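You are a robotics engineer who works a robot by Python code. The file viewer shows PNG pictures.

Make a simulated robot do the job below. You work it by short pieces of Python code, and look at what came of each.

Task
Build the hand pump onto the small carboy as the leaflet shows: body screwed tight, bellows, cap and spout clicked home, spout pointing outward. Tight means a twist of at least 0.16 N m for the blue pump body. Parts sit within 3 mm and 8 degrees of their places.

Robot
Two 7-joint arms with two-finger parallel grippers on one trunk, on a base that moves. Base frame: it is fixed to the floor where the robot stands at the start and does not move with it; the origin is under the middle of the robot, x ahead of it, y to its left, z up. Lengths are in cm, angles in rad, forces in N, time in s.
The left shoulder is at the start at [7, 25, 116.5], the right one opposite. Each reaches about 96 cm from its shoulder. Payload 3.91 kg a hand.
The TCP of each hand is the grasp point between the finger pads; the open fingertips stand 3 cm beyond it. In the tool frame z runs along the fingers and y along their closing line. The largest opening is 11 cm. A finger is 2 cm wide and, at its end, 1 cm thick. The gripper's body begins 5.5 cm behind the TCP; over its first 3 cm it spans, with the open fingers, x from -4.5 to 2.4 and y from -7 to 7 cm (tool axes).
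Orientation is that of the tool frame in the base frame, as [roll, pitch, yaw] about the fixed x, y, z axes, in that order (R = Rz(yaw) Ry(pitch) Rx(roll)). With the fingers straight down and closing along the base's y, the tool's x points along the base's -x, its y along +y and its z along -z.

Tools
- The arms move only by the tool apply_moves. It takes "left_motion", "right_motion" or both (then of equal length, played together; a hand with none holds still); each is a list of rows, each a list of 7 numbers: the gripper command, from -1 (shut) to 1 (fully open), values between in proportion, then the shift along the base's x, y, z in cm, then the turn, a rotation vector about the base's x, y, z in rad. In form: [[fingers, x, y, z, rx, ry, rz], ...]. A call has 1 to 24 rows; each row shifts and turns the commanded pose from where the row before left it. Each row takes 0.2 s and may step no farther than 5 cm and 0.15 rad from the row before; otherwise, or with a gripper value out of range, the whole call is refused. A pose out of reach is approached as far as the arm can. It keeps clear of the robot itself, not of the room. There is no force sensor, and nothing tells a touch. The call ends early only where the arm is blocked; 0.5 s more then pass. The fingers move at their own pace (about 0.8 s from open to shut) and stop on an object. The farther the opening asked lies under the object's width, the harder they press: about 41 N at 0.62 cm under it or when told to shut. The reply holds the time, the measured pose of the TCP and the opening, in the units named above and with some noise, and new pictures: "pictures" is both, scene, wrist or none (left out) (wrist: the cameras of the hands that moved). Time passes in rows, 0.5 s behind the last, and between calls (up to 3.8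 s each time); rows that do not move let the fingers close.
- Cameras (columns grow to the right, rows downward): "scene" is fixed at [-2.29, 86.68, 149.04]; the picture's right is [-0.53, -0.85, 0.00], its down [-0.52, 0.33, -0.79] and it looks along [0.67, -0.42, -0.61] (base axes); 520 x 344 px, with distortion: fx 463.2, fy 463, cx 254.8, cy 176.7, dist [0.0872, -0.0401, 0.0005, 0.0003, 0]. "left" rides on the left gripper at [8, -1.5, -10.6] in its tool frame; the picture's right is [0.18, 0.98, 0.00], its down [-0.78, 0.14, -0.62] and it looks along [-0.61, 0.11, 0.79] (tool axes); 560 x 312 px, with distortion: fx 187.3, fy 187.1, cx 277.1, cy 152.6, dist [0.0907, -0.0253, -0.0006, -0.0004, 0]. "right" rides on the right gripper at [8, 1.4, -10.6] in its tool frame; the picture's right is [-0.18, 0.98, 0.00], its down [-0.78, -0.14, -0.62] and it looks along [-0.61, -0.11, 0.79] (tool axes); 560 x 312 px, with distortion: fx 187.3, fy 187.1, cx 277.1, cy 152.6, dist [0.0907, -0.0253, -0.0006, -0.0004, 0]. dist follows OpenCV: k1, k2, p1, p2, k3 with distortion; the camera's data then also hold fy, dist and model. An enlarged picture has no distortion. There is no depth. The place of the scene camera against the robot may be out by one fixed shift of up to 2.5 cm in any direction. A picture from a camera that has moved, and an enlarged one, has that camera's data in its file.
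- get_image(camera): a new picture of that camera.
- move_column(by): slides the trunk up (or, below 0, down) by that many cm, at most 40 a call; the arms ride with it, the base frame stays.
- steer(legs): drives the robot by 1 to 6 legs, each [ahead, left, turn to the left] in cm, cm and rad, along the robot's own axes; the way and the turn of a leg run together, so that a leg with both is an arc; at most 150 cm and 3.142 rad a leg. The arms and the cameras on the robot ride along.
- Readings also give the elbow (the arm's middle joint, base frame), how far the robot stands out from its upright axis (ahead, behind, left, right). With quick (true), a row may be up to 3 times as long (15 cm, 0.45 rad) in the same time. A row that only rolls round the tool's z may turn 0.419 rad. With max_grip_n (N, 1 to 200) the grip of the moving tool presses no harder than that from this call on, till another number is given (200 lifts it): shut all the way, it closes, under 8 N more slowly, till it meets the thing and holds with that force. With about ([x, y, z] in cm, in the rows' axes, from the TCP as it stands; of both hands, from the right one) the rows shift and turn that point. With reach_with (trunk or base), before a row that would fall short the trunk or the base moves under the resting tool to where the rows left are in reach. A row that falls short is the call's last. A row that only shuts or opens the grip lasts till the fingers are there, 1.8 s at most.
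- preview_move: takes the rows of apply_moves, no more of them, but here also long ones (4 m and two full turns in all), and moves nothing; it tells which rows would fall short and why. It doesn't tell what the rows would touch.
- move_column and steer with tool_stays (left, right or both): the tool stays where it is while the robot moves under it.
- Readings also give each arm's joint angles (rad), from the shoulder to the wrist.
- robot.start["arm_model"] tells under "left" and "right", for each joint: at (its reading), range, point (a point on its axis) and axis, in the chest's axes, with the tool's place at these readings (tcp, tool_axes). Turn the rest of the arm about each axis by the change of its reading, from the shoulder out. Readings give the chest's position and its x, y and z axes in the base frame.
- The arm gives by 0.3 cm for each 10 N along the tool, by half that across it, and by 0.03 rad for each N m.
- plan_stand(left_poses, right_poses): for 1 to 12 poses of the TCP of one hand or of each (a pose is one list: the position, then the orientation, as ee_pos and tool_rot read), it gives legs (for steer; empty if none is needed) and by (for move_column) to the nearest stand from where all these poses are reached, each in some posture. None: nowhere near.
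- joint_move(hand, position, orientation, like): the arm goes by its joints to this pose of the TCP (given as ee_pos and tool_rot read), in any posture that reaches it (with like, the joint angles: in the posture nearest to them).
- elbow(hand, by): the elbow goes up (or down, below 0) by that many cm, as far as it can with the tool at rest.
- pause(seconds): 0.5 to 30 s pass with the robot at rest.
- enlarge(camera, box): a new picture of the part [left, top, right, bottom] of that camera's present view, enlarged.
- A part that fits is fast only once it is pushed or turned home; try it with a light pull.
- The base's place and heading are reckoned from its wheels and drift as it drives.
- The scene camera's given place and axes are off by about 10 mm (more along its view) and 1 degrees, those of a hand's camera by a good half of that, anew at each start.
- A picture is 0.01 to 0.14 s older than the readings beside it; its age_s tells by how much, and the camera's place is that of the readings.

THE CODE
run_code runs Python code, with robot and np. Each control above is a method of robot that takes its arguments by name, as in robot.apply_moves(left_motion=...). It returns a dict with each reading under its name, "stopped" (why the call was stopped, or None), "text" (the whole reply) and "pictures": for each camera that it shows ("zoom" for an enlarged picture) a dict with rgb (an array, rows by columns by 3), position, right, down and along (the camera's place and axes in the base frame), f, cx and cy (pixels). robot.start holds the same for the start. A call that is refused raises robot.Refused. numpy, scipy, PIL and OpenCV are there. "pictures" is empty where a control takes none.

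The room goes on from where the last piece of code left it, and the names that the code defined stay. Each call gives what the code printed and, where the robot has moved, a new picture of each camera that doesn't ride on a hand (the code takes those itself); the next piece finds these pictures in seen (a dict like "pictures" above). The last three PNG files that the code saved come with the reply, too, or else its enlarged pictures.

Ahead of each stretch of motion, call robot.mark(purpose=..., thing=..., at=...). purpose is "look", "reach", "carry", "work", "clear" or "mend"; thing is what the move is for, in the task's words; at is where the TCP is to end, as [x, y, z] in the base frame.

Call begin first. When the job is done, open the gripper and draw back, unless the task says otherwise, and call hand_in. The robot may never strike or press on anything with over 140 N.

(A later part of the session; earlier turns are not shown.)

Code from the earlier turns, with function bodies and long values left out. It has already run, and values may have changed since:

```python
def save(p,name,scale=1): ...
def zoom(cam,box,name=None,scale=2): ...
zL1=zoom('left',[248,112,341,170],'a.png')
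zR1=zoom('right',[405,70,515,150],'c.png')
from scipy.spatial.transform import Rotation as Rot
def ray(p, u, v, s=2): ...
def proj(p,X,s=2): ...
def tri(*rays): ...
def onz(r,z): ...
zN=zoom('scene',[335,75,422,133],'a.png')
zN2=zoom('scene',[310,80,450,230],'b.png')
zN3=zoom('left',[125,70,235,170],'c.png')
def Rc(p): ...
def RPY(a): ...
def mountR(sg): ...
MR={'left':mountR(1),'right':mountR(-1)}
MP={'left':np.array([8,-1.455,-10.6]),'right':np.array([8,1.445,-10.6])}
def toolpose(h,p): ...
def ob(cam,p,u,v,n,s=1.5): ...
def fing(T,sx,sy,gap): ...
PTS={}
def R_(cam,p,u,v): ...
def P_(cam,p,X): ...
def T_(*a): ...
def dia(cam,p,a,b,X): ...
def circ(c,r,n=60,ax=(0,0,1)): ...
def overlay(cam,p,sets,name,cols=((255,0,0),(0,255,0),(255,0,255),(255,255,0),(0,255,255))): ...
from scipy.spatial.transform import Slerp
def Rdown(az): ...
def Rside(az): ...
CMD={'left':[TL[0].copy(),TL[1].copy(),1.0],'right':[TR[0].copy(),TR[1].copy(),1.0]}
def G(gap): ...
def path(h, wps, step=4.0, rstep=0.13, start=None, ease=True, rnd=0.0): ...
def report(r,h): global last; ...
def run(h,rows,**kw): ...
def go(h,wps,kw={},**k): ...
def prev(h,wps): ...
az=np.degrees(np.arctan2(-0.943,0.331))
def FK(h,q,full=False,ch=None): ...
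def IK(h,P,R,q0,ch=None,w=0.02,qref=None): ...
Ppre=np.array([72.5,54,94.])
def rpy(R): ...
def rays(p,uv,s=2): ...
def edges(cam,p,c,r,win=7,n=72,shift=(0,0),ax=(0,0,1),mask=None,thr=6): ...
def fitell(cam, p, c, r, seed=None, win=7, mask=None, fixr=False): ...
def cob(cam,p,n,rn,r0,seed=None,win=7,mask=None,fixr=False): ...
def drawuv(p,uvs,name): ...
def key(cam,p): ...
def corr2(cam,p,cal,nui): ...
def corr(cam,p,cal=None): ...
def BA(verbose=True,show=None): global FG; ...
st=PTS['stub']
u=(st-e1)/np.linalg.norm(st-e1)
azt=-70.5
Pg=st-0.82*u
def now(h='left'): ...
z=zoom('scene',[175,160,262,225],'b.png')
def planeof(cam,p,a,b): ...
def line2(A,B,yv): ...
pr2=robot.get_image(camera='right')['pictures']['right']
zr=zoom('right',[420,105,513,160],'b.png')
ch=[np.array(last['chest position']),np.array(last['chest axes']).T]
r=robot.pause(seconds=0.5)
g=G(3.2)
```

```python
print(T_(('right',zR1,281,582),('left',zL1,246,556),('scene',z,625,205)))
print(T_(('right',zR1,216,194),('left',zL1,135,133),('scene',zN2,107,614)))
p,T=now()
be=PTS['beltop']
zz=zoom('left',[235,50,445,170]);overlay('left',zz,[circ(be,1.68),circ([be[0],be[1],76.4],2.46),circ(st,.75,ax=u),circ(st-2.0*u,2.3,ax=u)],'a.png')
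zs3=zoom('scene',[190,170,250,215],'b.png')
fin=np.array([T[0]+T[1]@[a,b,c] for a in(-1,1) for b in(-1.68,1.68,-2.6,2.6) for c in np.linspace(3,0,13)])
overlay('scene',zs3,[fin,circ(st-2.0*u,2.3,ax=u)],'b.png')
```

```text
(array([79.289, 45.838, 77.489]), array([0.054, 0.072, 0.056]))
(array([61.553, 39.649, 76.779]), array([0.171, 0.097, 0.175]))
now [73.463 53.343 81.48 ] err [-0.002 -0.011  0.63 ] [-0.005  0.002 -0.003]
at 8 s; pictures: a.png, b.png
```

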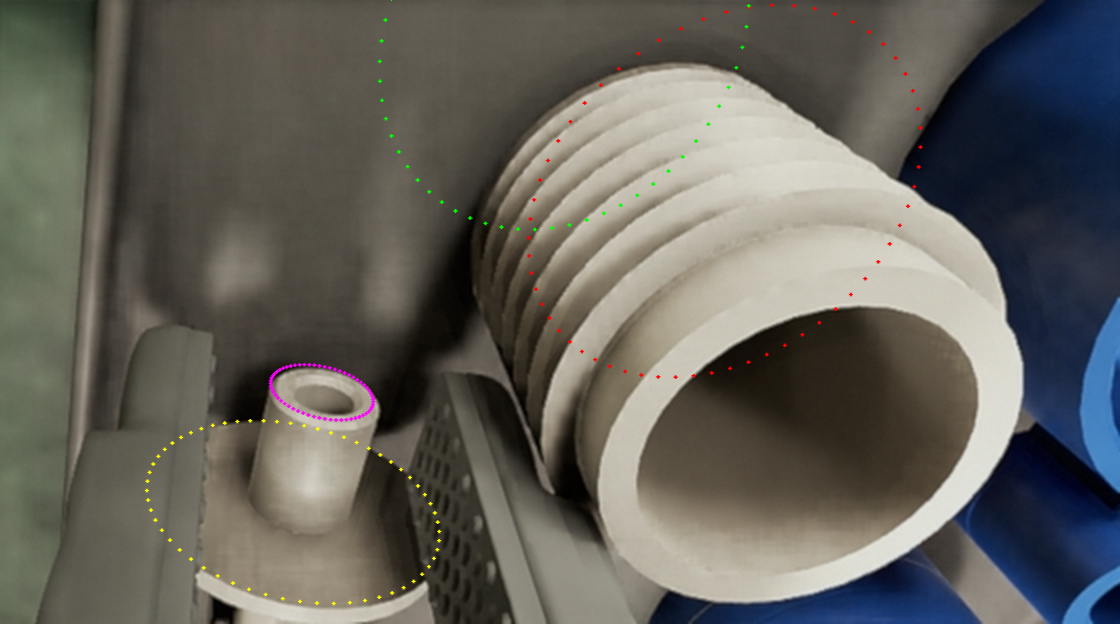

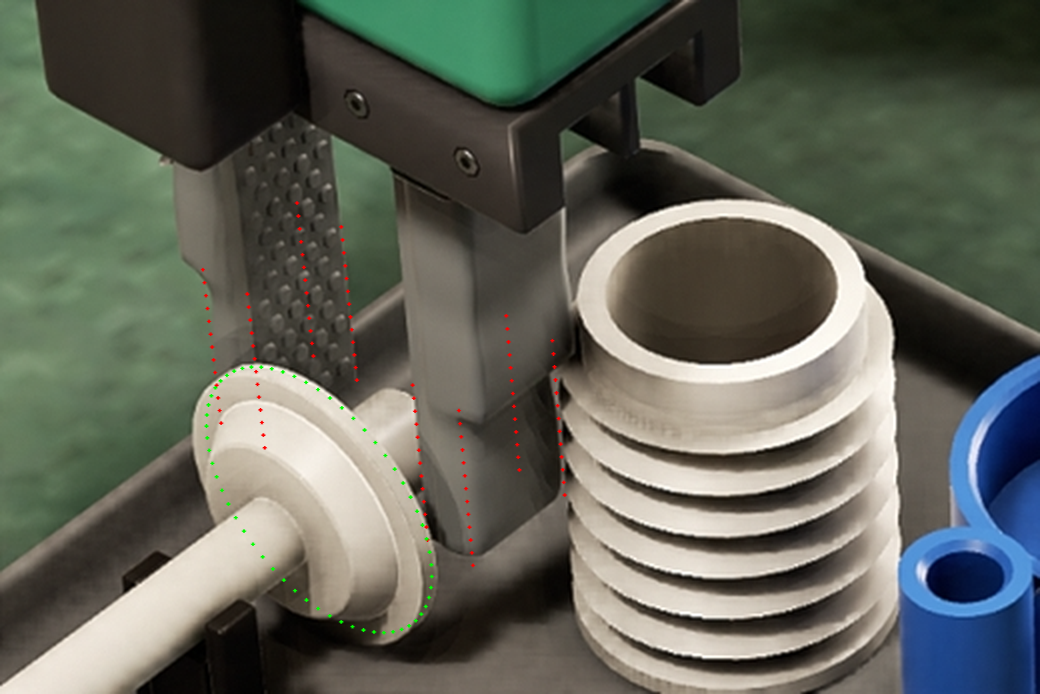

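```python
print(T_(('left',zz,815,440),('scene',zs3,722,289),('right',zr,463,242)))
print('old',be)
b=PTS['bodytop']
zA2=zoom('scene',[195,168,282,226]);overlay('scene',zA2,[circ(be,1.68),circ([be[0],be[1],76.4],2.46),circ(b,2.95),circ(PTS['sock'],.95),circ(st,.75,ax=u),circ(st-2.0*u,2.3,ax=u)],'a.png')
zB2=zoom('scene',[175,218,262,276]);overlay('scene',zB2,[circ(PTS['washer'],2.25),circ(PTS['captop'],2.4),circ(PTS['valvetop'],.6)],'b.png')
print(path('left',[(Pg+[0,0,5],Rdown(azt),G(3.2)),(Pg,None,None)],step=2.5,rnd=.7,start=(Ppre,Rdown(az),1.0)))
```

```text
(array([70.021, 49.367, 82.445]), array([0.224, 0.016, 0.217]))
old [72.757 47.907 82.318]
[[0.8177919796456311, 0.10890705489731545, -0.04062997801557344, -1.0663841191252317, 0.0, 0.0, 0.00035552799429907413], [0.473621274531823, 0.2057133259171593, -0.07674551402941887, -2.0142811139032517, 0.0, 0.0, 0.0006715528781201679], [0.06871456263322562, 0.24201567754961673, -0.09028884003459581, -2.3697424869450145, 0.0, 0.0, 0.0007900622095534585], [-0.3361921492653721, 0.21393330485435058, -0.07981214331090314, -2.3713712379664713, 0.0, 0.0, 0.0007900622095533628], [-0.4181818181818181, 0.07708819228720643, -0.02875930820865591, -2.3793081248990546, 0.0, 0.0, 0.00015997990915218315], [-0.4181818181818181, 0.0, 0.0, -2.02621229198985, 0.0, 0.0, 0.0], [-0.4181818181818181, 0.0, 0.0, -1.072700625171123, 0.0, 0.0, 0.0]]
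at 8 s; pictures: a.png, b.png
```

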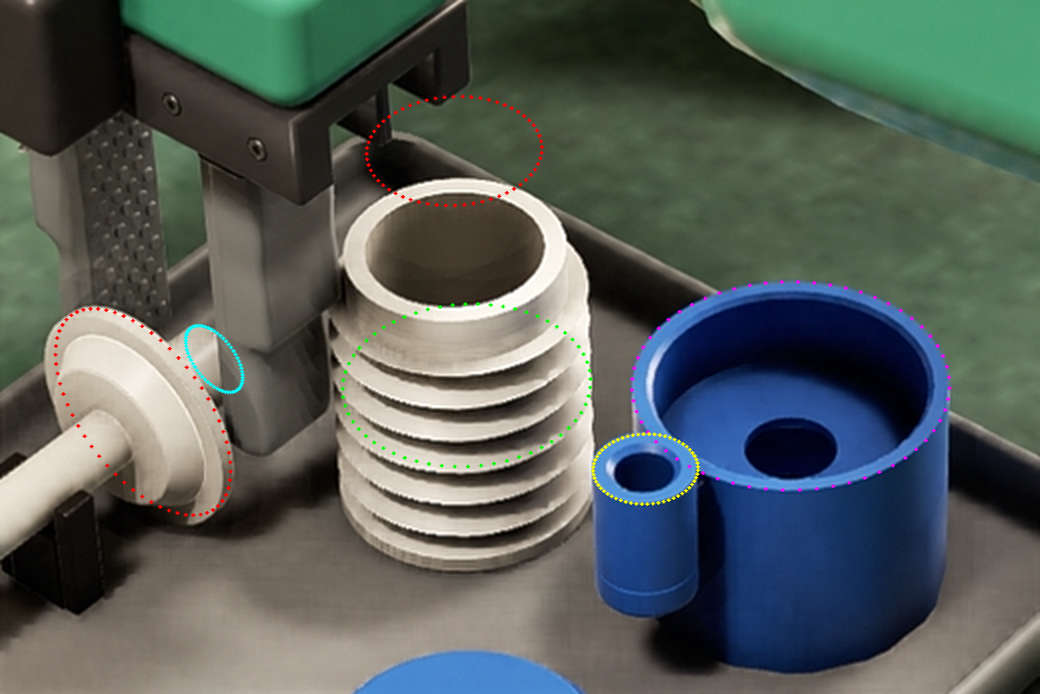

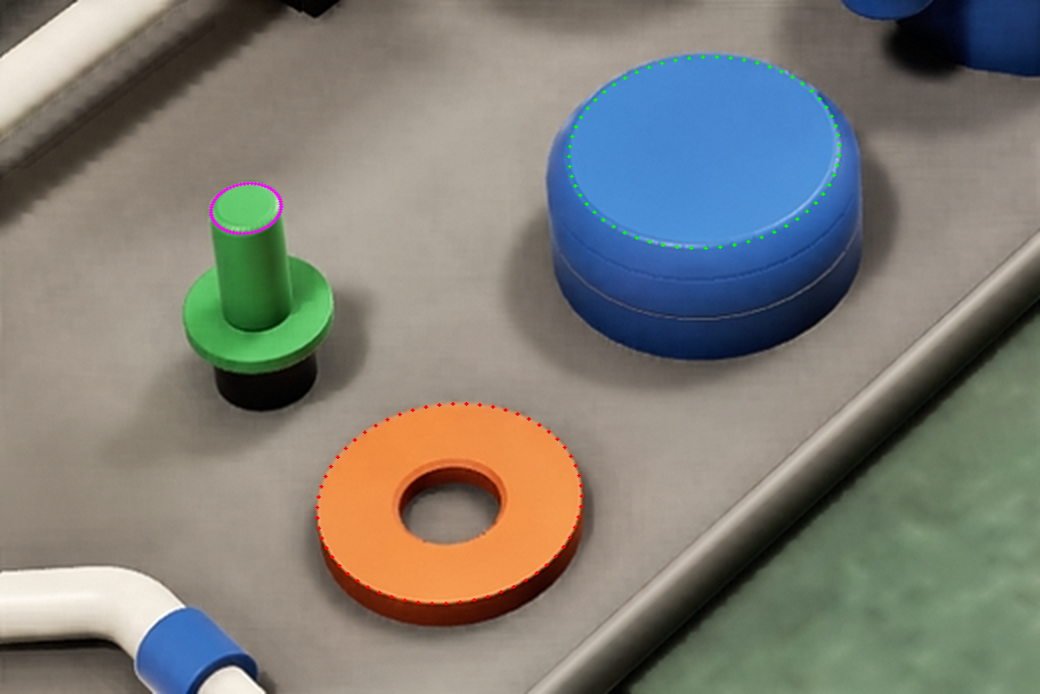

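```python
robot.mark(purpose='mend',thing='suction tube',at=[float(x) for x in Pg+0.1*u+[0,0,.1]])
g=G(1.95)
run('left',[[G(3.2),0,0,0.75,0,0,0],[g,-0.25*u[0],-0.25*u[1],0.05,0,0,0],[g,0,0,0,0,0,0],[g,0,0,-0.45,0,0,0],[g,0,0,-0.4,0,0,0]])
p,T=now()
if abs(T[0][2]-CMD['left'][0][2])<0.25:
    robot.mark(purpose='reach',thing='suction tube',at=[float(x) for x in CMD['left'][0]])
    run('left',[[-1,0,0,0,0,0,0]])
zl=zoom('left',[245,105,338,200],'a.png')
```

```text
t 8.9 stop None left pos [73.36 53.49 80.72] err [-0.021 -0.1   -0.08 ] roterr [ 0.    -0.001 -0.003] gap 1.96 q [1.328, 0.737, -1.574, 0.709, 1.581, -1.321, 1.88] elb [37.16, 50.58, 109.24]
   campose err [-0.129  0.155 -0.107] [ 0.001 -0.    -0.003]
now [73.252 53.744 80.693] err [-0.129  0.155 -0.107] [ 0.001 -0.    -0.003]
t 9.5 stop None left pos [73.33 53.46 80.74] err [-0.051 -0.13  -0.06 ] roterr [-0.004 -0.002 -0.004] gap 1.44 q [1.328, 0.738, -1.574, 0.71, 1.581, -1.321, 1.88] elb [36.76, 50.5, 109.25]
   campose err [-0.164  0.125 -0.078] [-0.001  0.001 -0.004]
at 10 s; pictures: scene, a.png
```

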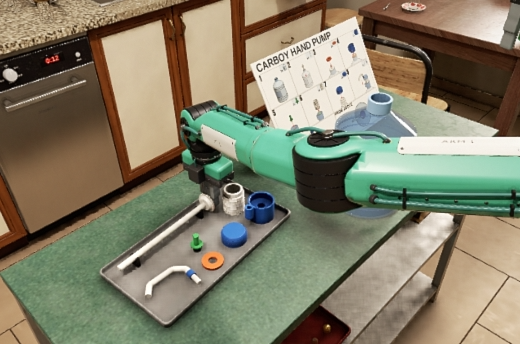

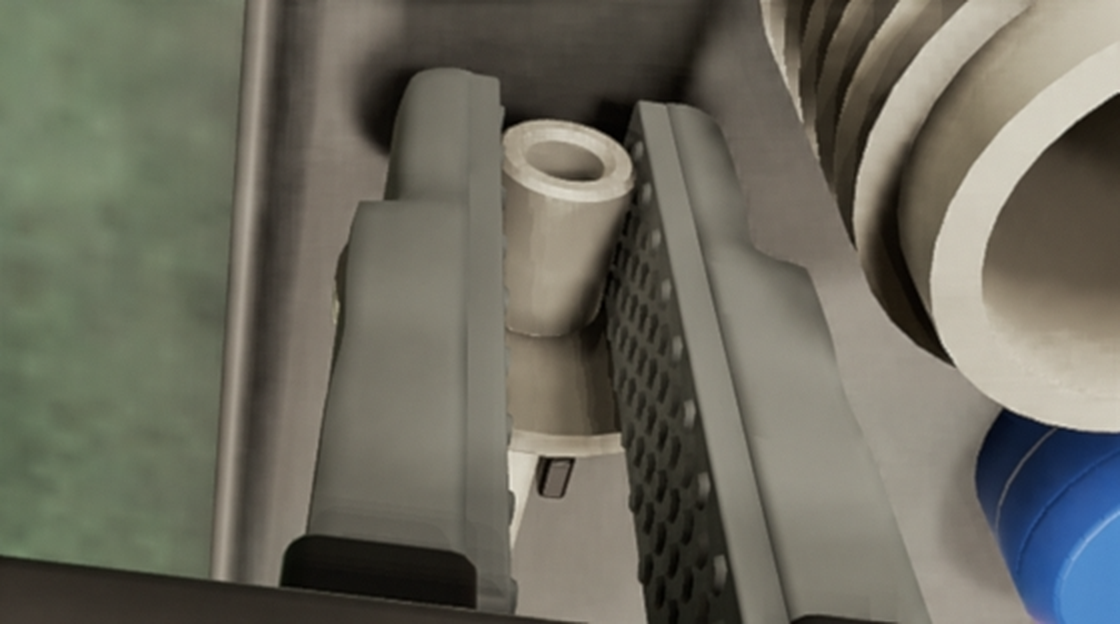

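```python
def withpose(h,p,P,R):
    q=dict(p);q['position']=P+R@MP[h];q['right'],q['down'],q['along']=(R@MR[h]).T;return q
zb=zoom('left',[420,10,560,190])
Pe=np.array(last['left_ee_pos']);Re=RPY(last['left_tool_rot'])
for nm,q in (('cam',zb),('ee',withpose('left',zb,Pe,Re)),('cmd',withpose('left',zb,*CMD['left'][:2]))):
    c,r,uv=fitell('left',q,PTS['sock'],.95,win=12);print(nm,c-PTS['sock'],r,len(uv))
    c,r,uv2=fitell('left',q,PTS['bodytop'],2.95,win=10);print(nm,c-PTS['bodytop'],r,len(uv2))
drawuv(zb,[uv,uv2],'a.png')
zs3=zoom('scene',[190,170,250,215])
T=toolpose('left',zb)
def fpts(T,g): return np.array([T[0]+T[1]@[a,b,c] for a in(-.97,.97) for b in(-g/2-.08,g/2+.08) for c in np.linspace(2.97,-3,25)])
overlay('scene',zs3,[fpts(T,1.44),fpts((Pe,Re),1.44)],'b.png')
```

```text
cam [-0.192  0.198  0.   ] 0.9608222495257176 72
cam [-0.177  0.172  0.   ] 2.9501899802389118 47
ee [-0.087 -0.055  0.   ] 0.9592688343550692 72
ee [-0.082 -0.081  0.   ] 2.947946109307106 48
cmd [-0.116  0.052  0.   ] 0.9673408667124613 72
cmd [-0.069  0.001  0.   ] 2.9702448622844453 48
at 10 s; pictures: a.png, b.png
```

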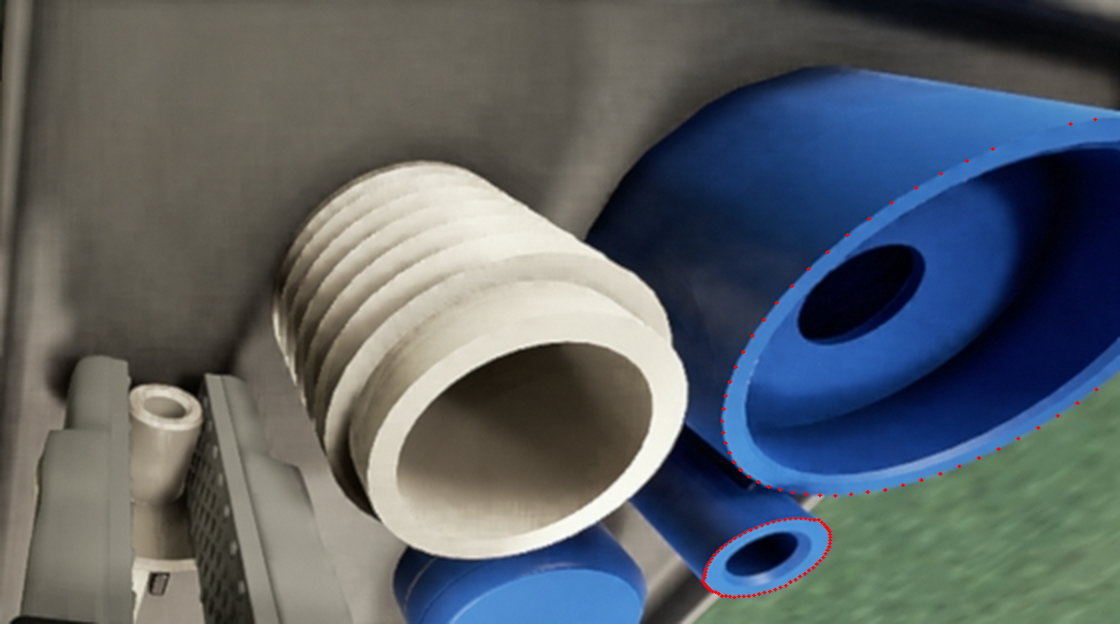

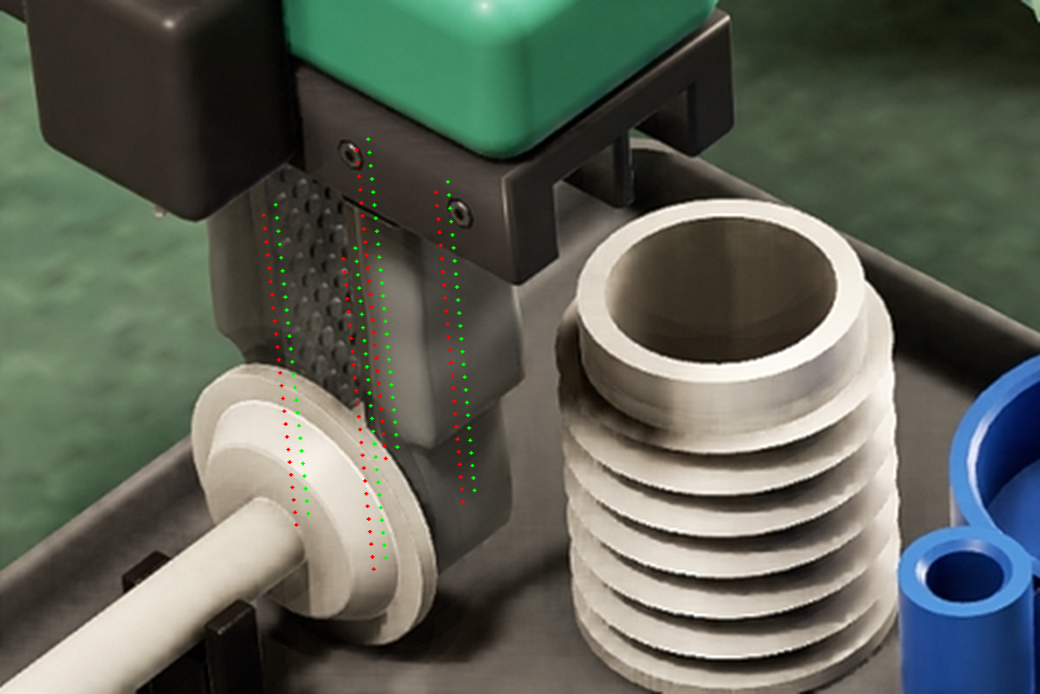

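```python
def fused(h='left',p=None,contact=False):
    p=p or robot.get_image(camera=h)['pictures'][h];T=toolpose(h,p)
    Pe=np.array(last[h+'_ee_pos']);Re=RPY(last[h+'_tool_rot'])
    P=0.8*Pe+0.2*T[0] if contact else 0.55*Pe+0.25*CMD[h][0]+0.2*T[0]
    R=Rot.from_matrix([Re,T[1]]).mean().as_matrix();return P,R
def hz(box,name=None,h='left',contact=False):
    z=zoom(h,box,name);return withpose(h,z,*fused(h,z,contact))
PTS['neck']=np.array([58,20.3,101.3])
u1=cob('scene',zN,'neck','neck_in',2.0,seed=(546,276),win=10)
c,r,_=fitell('scene',zN,PTS['neck'],2.0,seed=(546,276),win=10)
o,d=R_('scene',zN,546,276)
for zt in (101.0,101.4,101.8):
    c=onz((o,d),zt);print(c)
    k=np.linalg.norm(c-o)/np.linalg.norm(PTS['neck']-o)
sets=[circ(onz((o,d),zt),2.4) for zt in (100.6,101.2,101.8)]
overlay('left',zN3,sets+[circ([*onz((o,d),101.2)[:2],76.3],8.5)],'a.png')
overlay('scene',zN2,[circ([*onz((o,d),zt)[:2],76.0],8.5) for zt in (100.6,101.2,101.8)],'b.png')
zR3=zoom('right',[300,55,420,170]);overlay('right',zR3,[circ([*onz((o,d),zt)[:2],94.],8.5) for zt in (100.6,101.2,101.8)],'c.png')
```

```text
scene neck neck_in [ 59.207  19.519 101.3  ] 2.019 72
[ 59.569  19.087 101.   ]
[ 59.054  19.653 101.4  ]
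[ 58.54   20.219 101.8  ]
at 10 s; pictures: a.png, b.png, c.png
```

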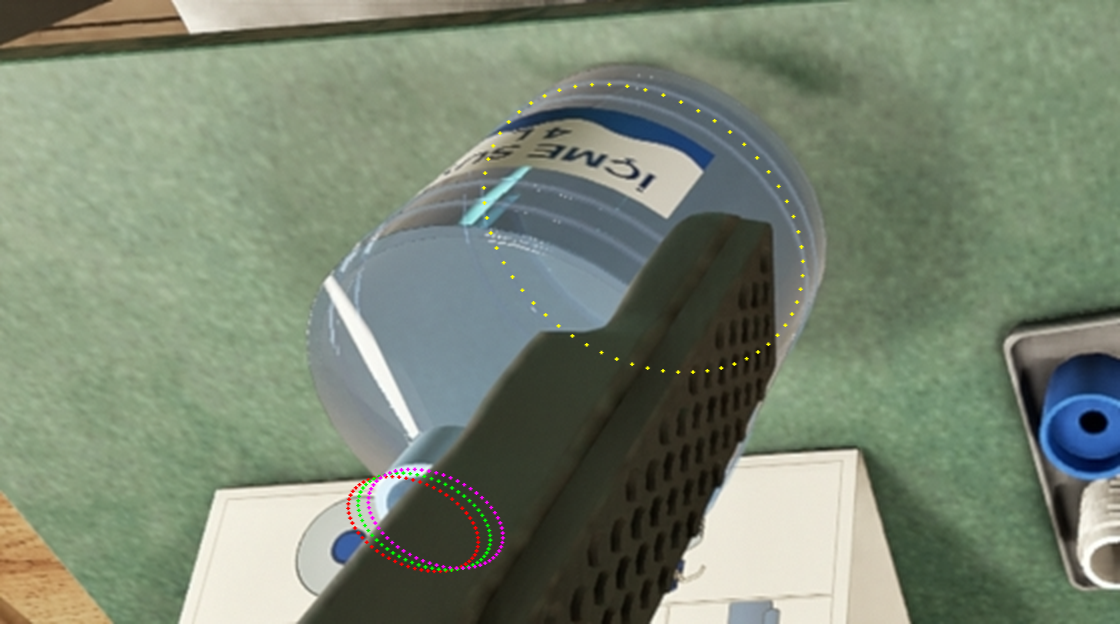

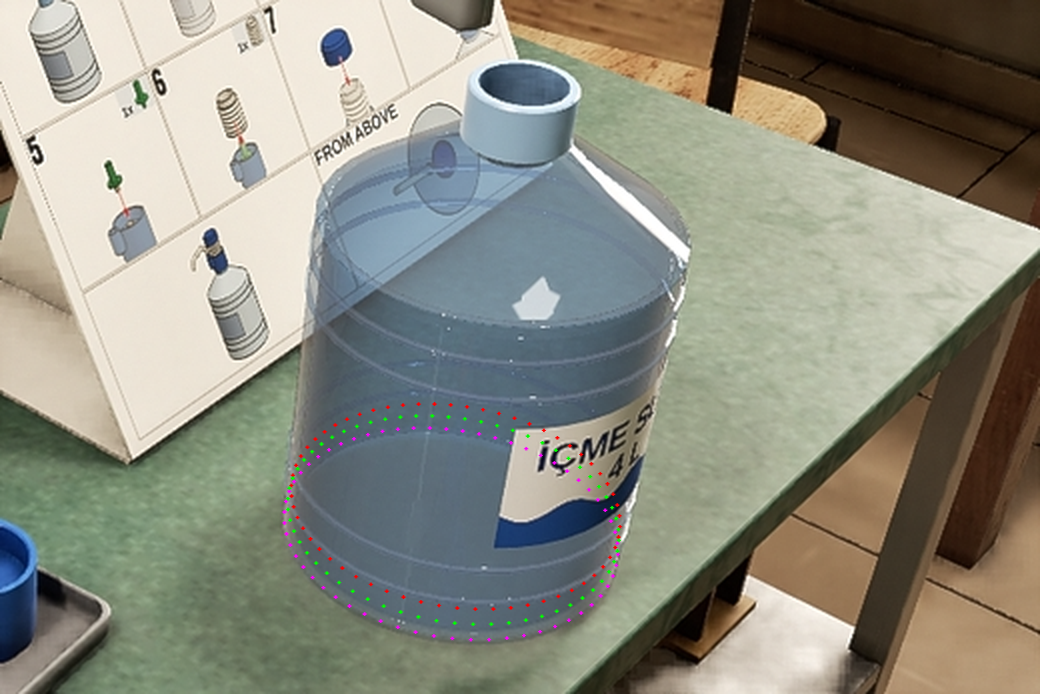

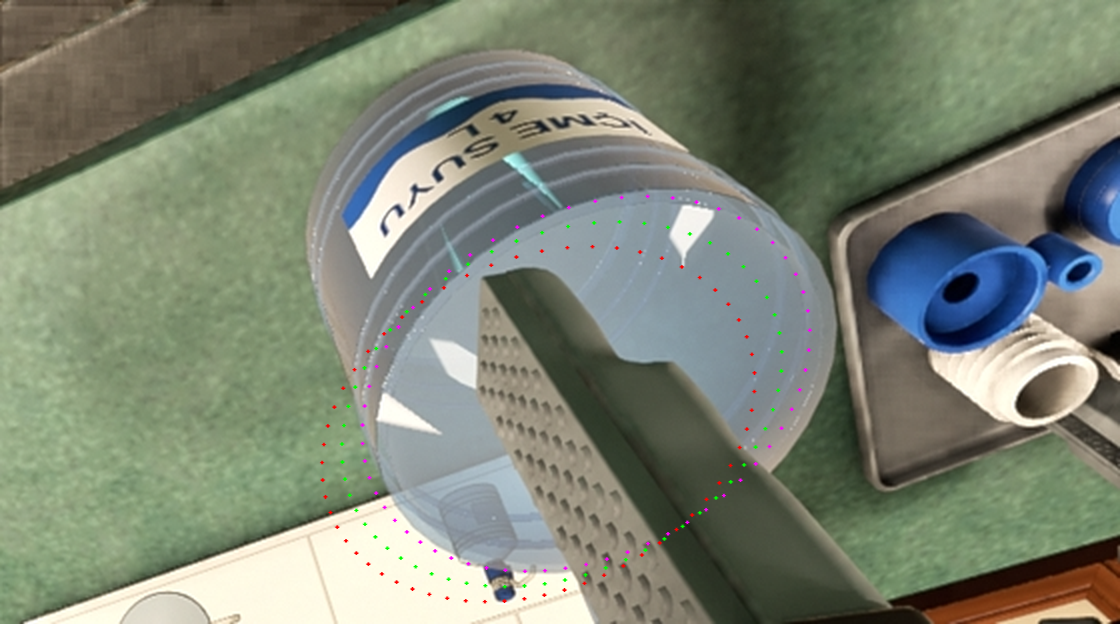

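```python
N=np.array([58.15,20.65,102.1]);PTS['neck']=N.copy()
azs=-62
Rs_=Rside(azs)
Pin=N-2.0*Rs_[:,2]+[0,0,28.6]
robot.mark(purpose='carry',thing='suction tube',at=[float(x) for x in N-2.0*Rs_[:,2]+[0,0,1.65]])
P0=CMD['left'][0].copy()
Rm=Slerp([0,1],Rot.from_matrix([CMD['left'][1],Rs_]))(0.85).as_matrix()
rows=path('left',[(P0+[0,0,3],None,-1),(P0+[0,0,11],None,-1),([63,37,128],Rm,-1),(Pin,Rs_,-1)],step=3.8,rstep=0.12,rnd=1.2)
print(len(rows),robot.preview_move(left_motion=rows[:24])['text'])
run('left',rows)
zs4=zoom('scene',[310,0,450,125],'a.png')
```

```text
20 every row is in reach
t 14.0 stop None left pos [ 57.2   22.35 130.77] err [-0.011 -0.066  0.07 ] roterr [-0.002  0.005 -0.003] gap 1.44 q [1.477, 1.211, -1.054, 1.986, 2.368, -0.492, 2.555] elb [22.62, 61.85, 116.17]
   campose err [-0.023  0.005  0.039] [-0.002  0.005 -0.004]
at 14 s; pictures: scene, a.png
```

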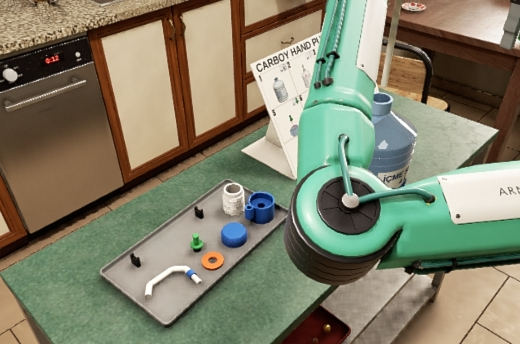

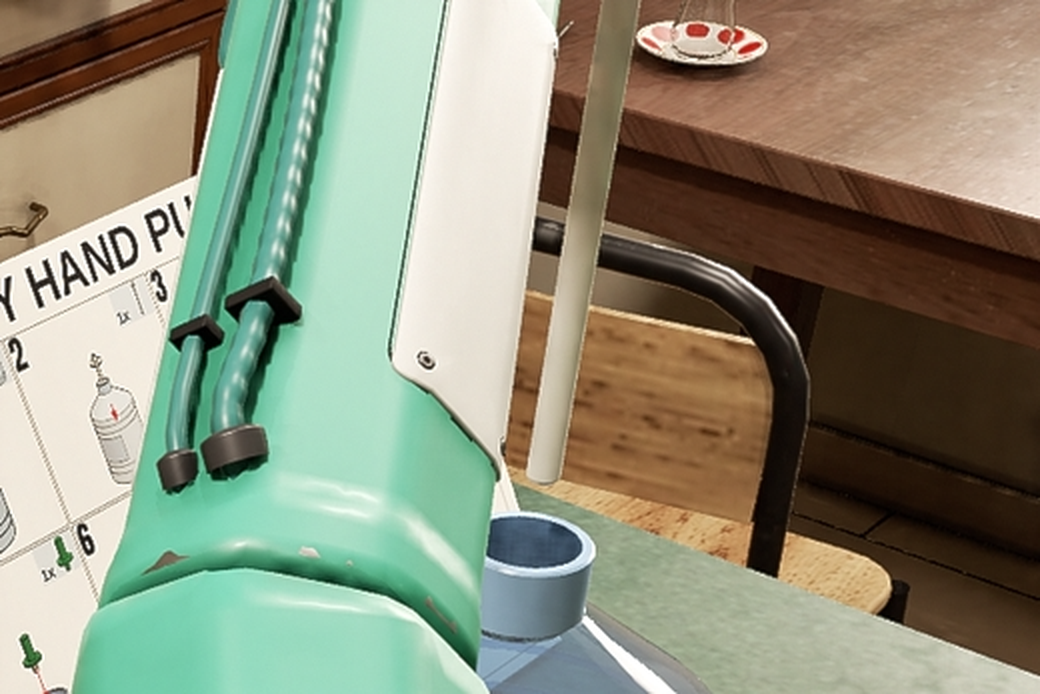

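```python
Tf=fused()
def tubepts(T,n=40): return np.array([T[0]+T[1]@[x,0,2.0] for x in np.linspace(0.65,-26.05,n)])
overlay('scene',zs4,[tubepts(Tf),circ(N,2.0)],'a.png')
zr=zoom('right',[300,100,500,260]);overlay('right',zr,[tubepts(Tf),circ(N,2.0)],'b.png')
zl=hz([200,90,400,210]);overlay('left',zl,[tubepts(Tf),circ(Tf[0]+Tf[1]@[.65,0,2],.75),circ(Tf[0]+Tf[1]@[-1.35,0,2],2.3)],'c.png')
```

```text
at 14 s; pictures: a.png, b.png, c.png
```

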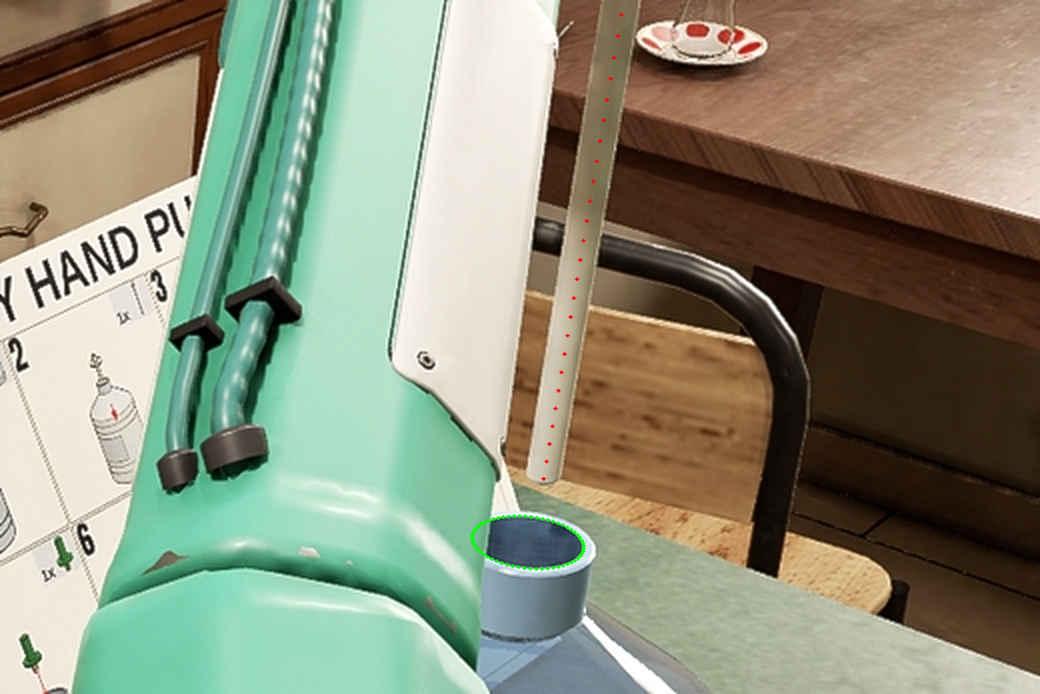

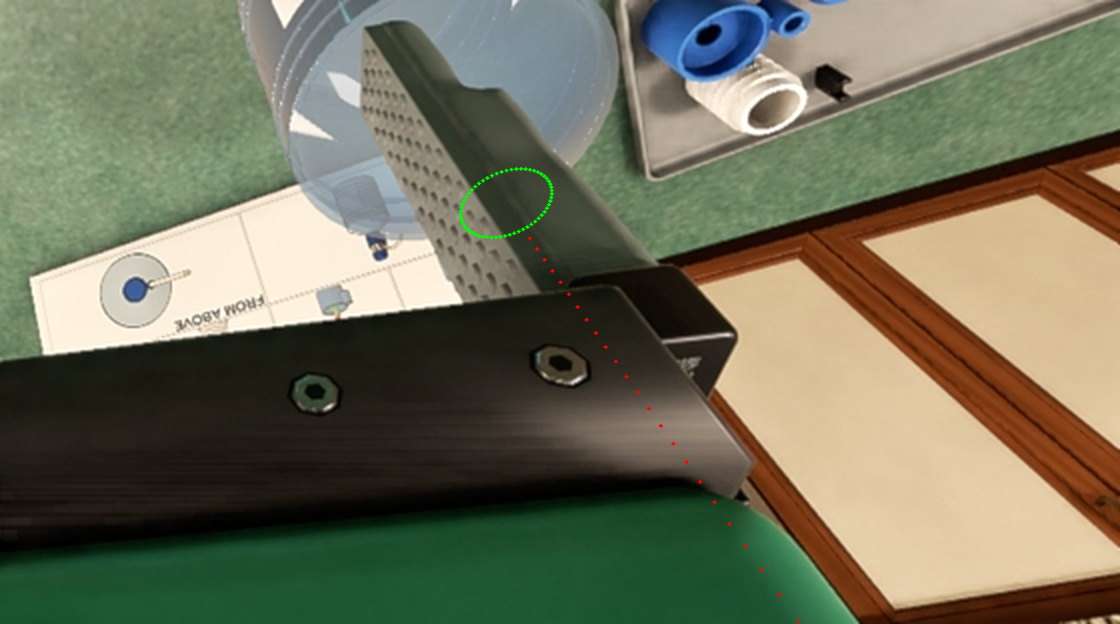

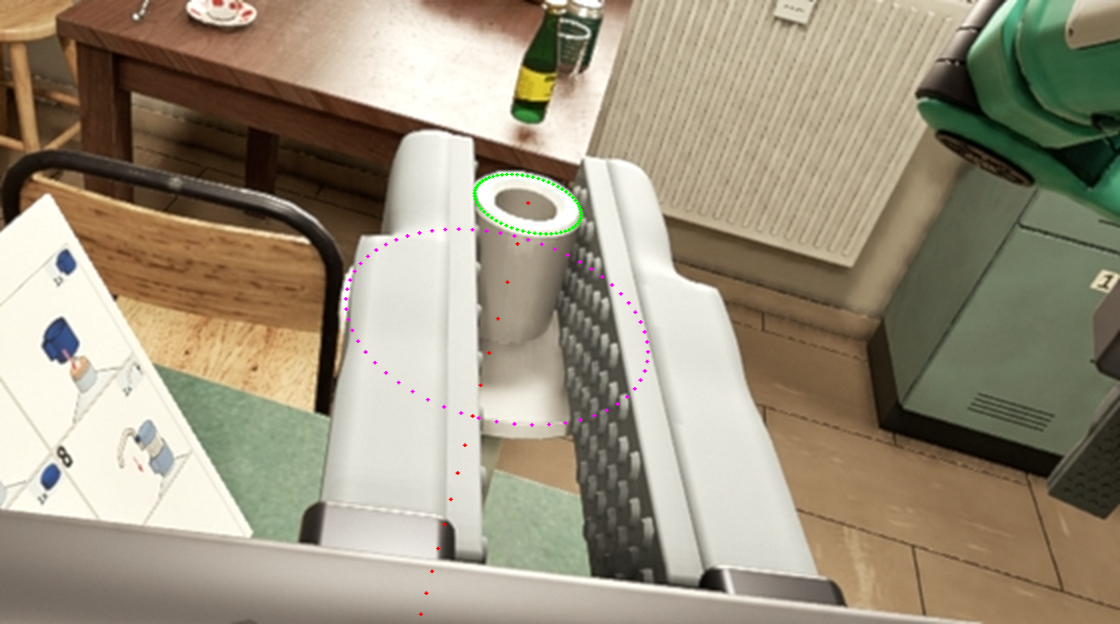

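```python
zoom('left',[165,125,258,195],'c.png')
Pd=N-2.0*Rs_[:,2]+[0,0,1.65+2.2]
go('left',[(Pin-[0,0,5],None,None)],step=2.0,ease=False) if False else None
rows=path('left',[(Pd,None,None)],step=3.0)
run('left',rows)
Tf=fused()
zl=hz([215,100,355,205]);overlay('left',zl,[circ(N,2.45),circ(N-[0,0,2.4],2.45),circ(Tf[0]+Tf[1]@[-1.35,0,2],2.3)],'a.png')
zs4=zoom('scene',[335,60,422,130]);overlay('scene',zs4,[tubepts(Tf),circ(N,2.0),circ(Tf[0]+Tf[1]@[-1.35,0,2],2.3)],'b.png')
```

```text
t 16.3 stop None left pos [ 57.2   22.38 105.81] err [-0.011 -0.036 -0.14 ] roterr [-0.002  0.005  0.001] gap 1.44 q [0.55, 1.119, -0.621, 2.018, 2.471, -0.433, 1.916] elb [17.99, 60.44, 101.59]
   campose err [-0.08   0.004 -0.117] [-0.002  0.003 -0.004]
at 16 s; pictures: scene, c.png, a.png, b.png
```

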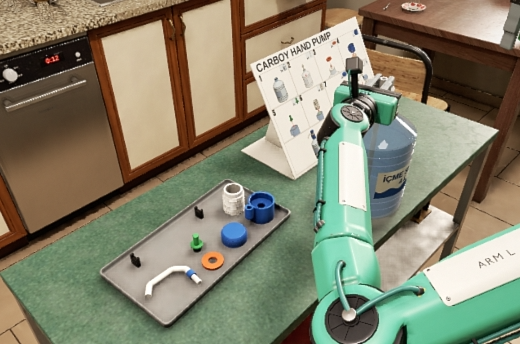

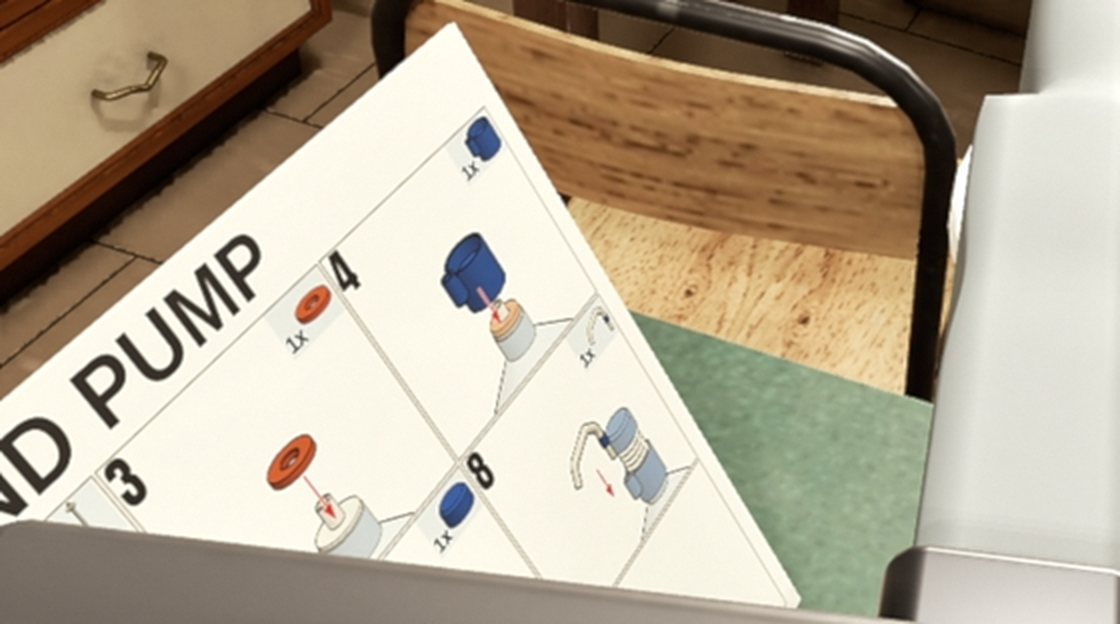

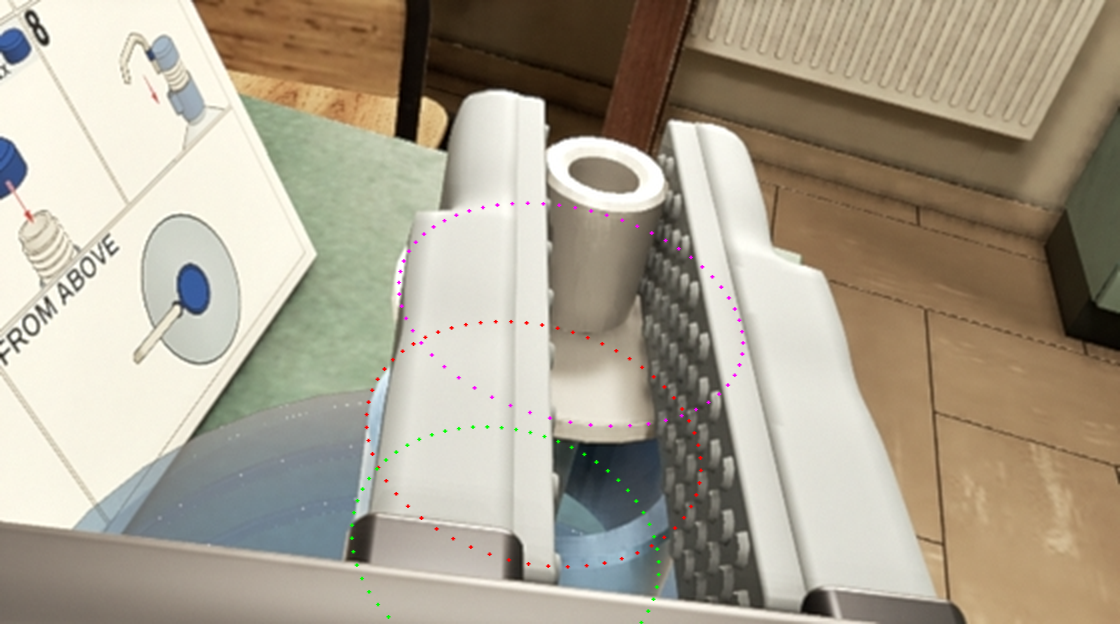

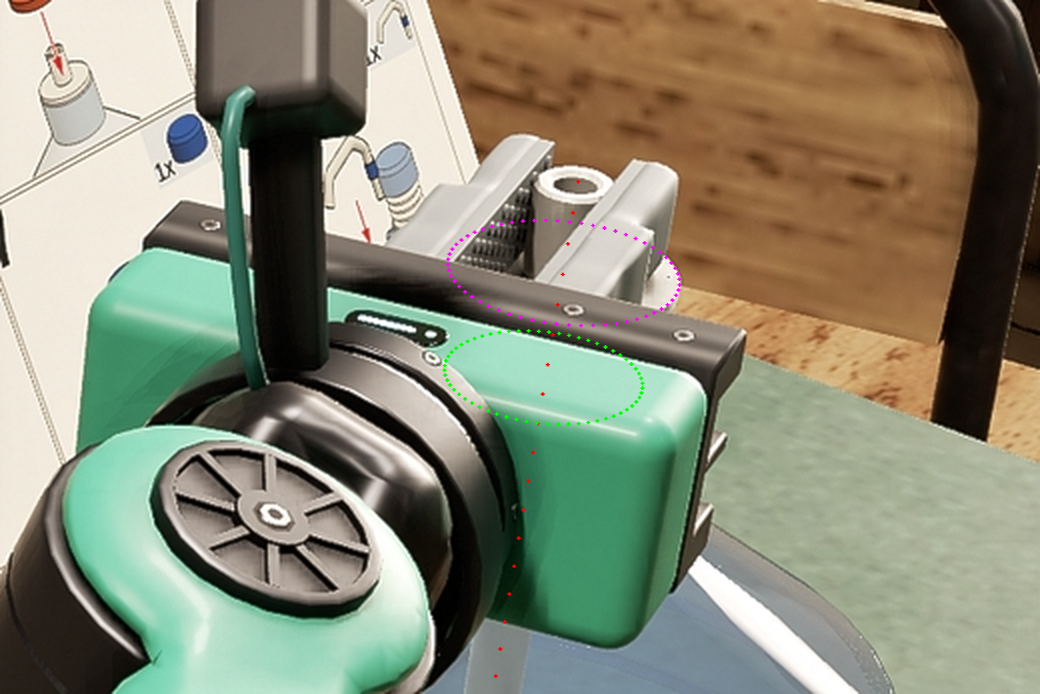

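```python
run('left',[[-1,0,0,-0.9,0,0,0],[-1,0,0,-0.8,0,0,0],[-1,0,0,-0.45,0,0,0],[-1,0,0,-0.15,0,0,0]])
zl=hz([215,100,355,205],contact=True);Tf=fused(contact=True);overlay('left',zl,[circ(N,2.45),circ(Tf[0]+Tf[1]@[-1.35,0,2],2.3)],'a.png')
```

```text
t 17.3 stop None left pos [ 57.25  22.42 103.79] err [0.039 0.004 0.14 ] roterr [-0.004  0.001 -0.003] gap 1.44 q [0.494, 1.093, -0.597, 1.998, 2.478, -0.447, 1.857] elb [17.63, 59.99, 100.44]
   campose err [ 0.067 -0.047  0.167] [-0.002  0.001 -0.004]
at 17 s; pictures: scene, a.png
```

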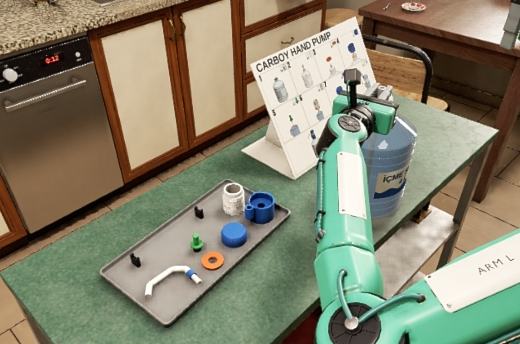

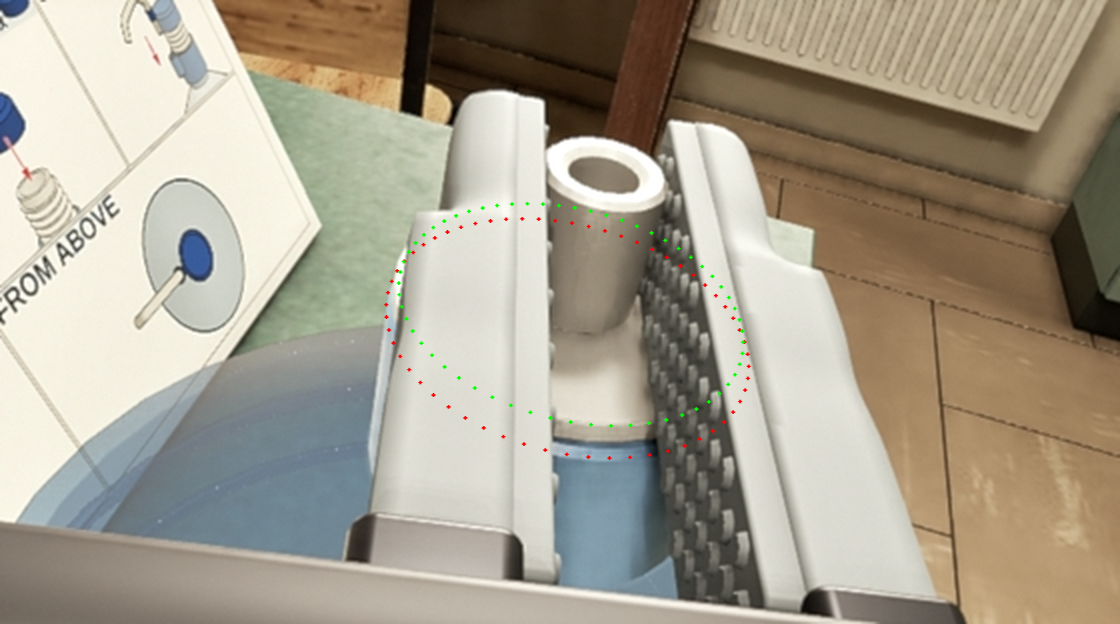

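```python
Pb=CMD['left'][0]-6*Rs_[:,2]+[0,0,2.5]
robot.mark(purpose='clear',thing='suction tube',at=[float(x) for x in Pb])
g=G(5.6)
rows=[[G(3.0),0,0,0.1,0,0,0],[g,0,0,0,0,0,0]]
st_=(CMD['left'][0]+[0,0,.1],CMD['left'][1],g)
rows+=path('left',[(Pb,None,g)],step=2.5,start=st_)
run('left',rows)
n1=hz([235,110,345,195],'a.png')
n1s=zoom('scene',[335,65,422,130],'b.png')
```

```text
t 19.4 stop None left pos [ 54.29  27.64 106.03] err [-0.104 -0.074 -0.12 ] roterr [-0.007  0.002 -0.005] gap 5.56 q [0.236, 1.155, -0.265, 2.033, 2.512, -0.572, 1.881] elb [12.72, 61.28, 101.05]
   campose err [ 0.055 -0.125 -0.03 ] [-0.004  0.002 -0.003]
at 19 s; pictures: scene, a.png, b.png
```

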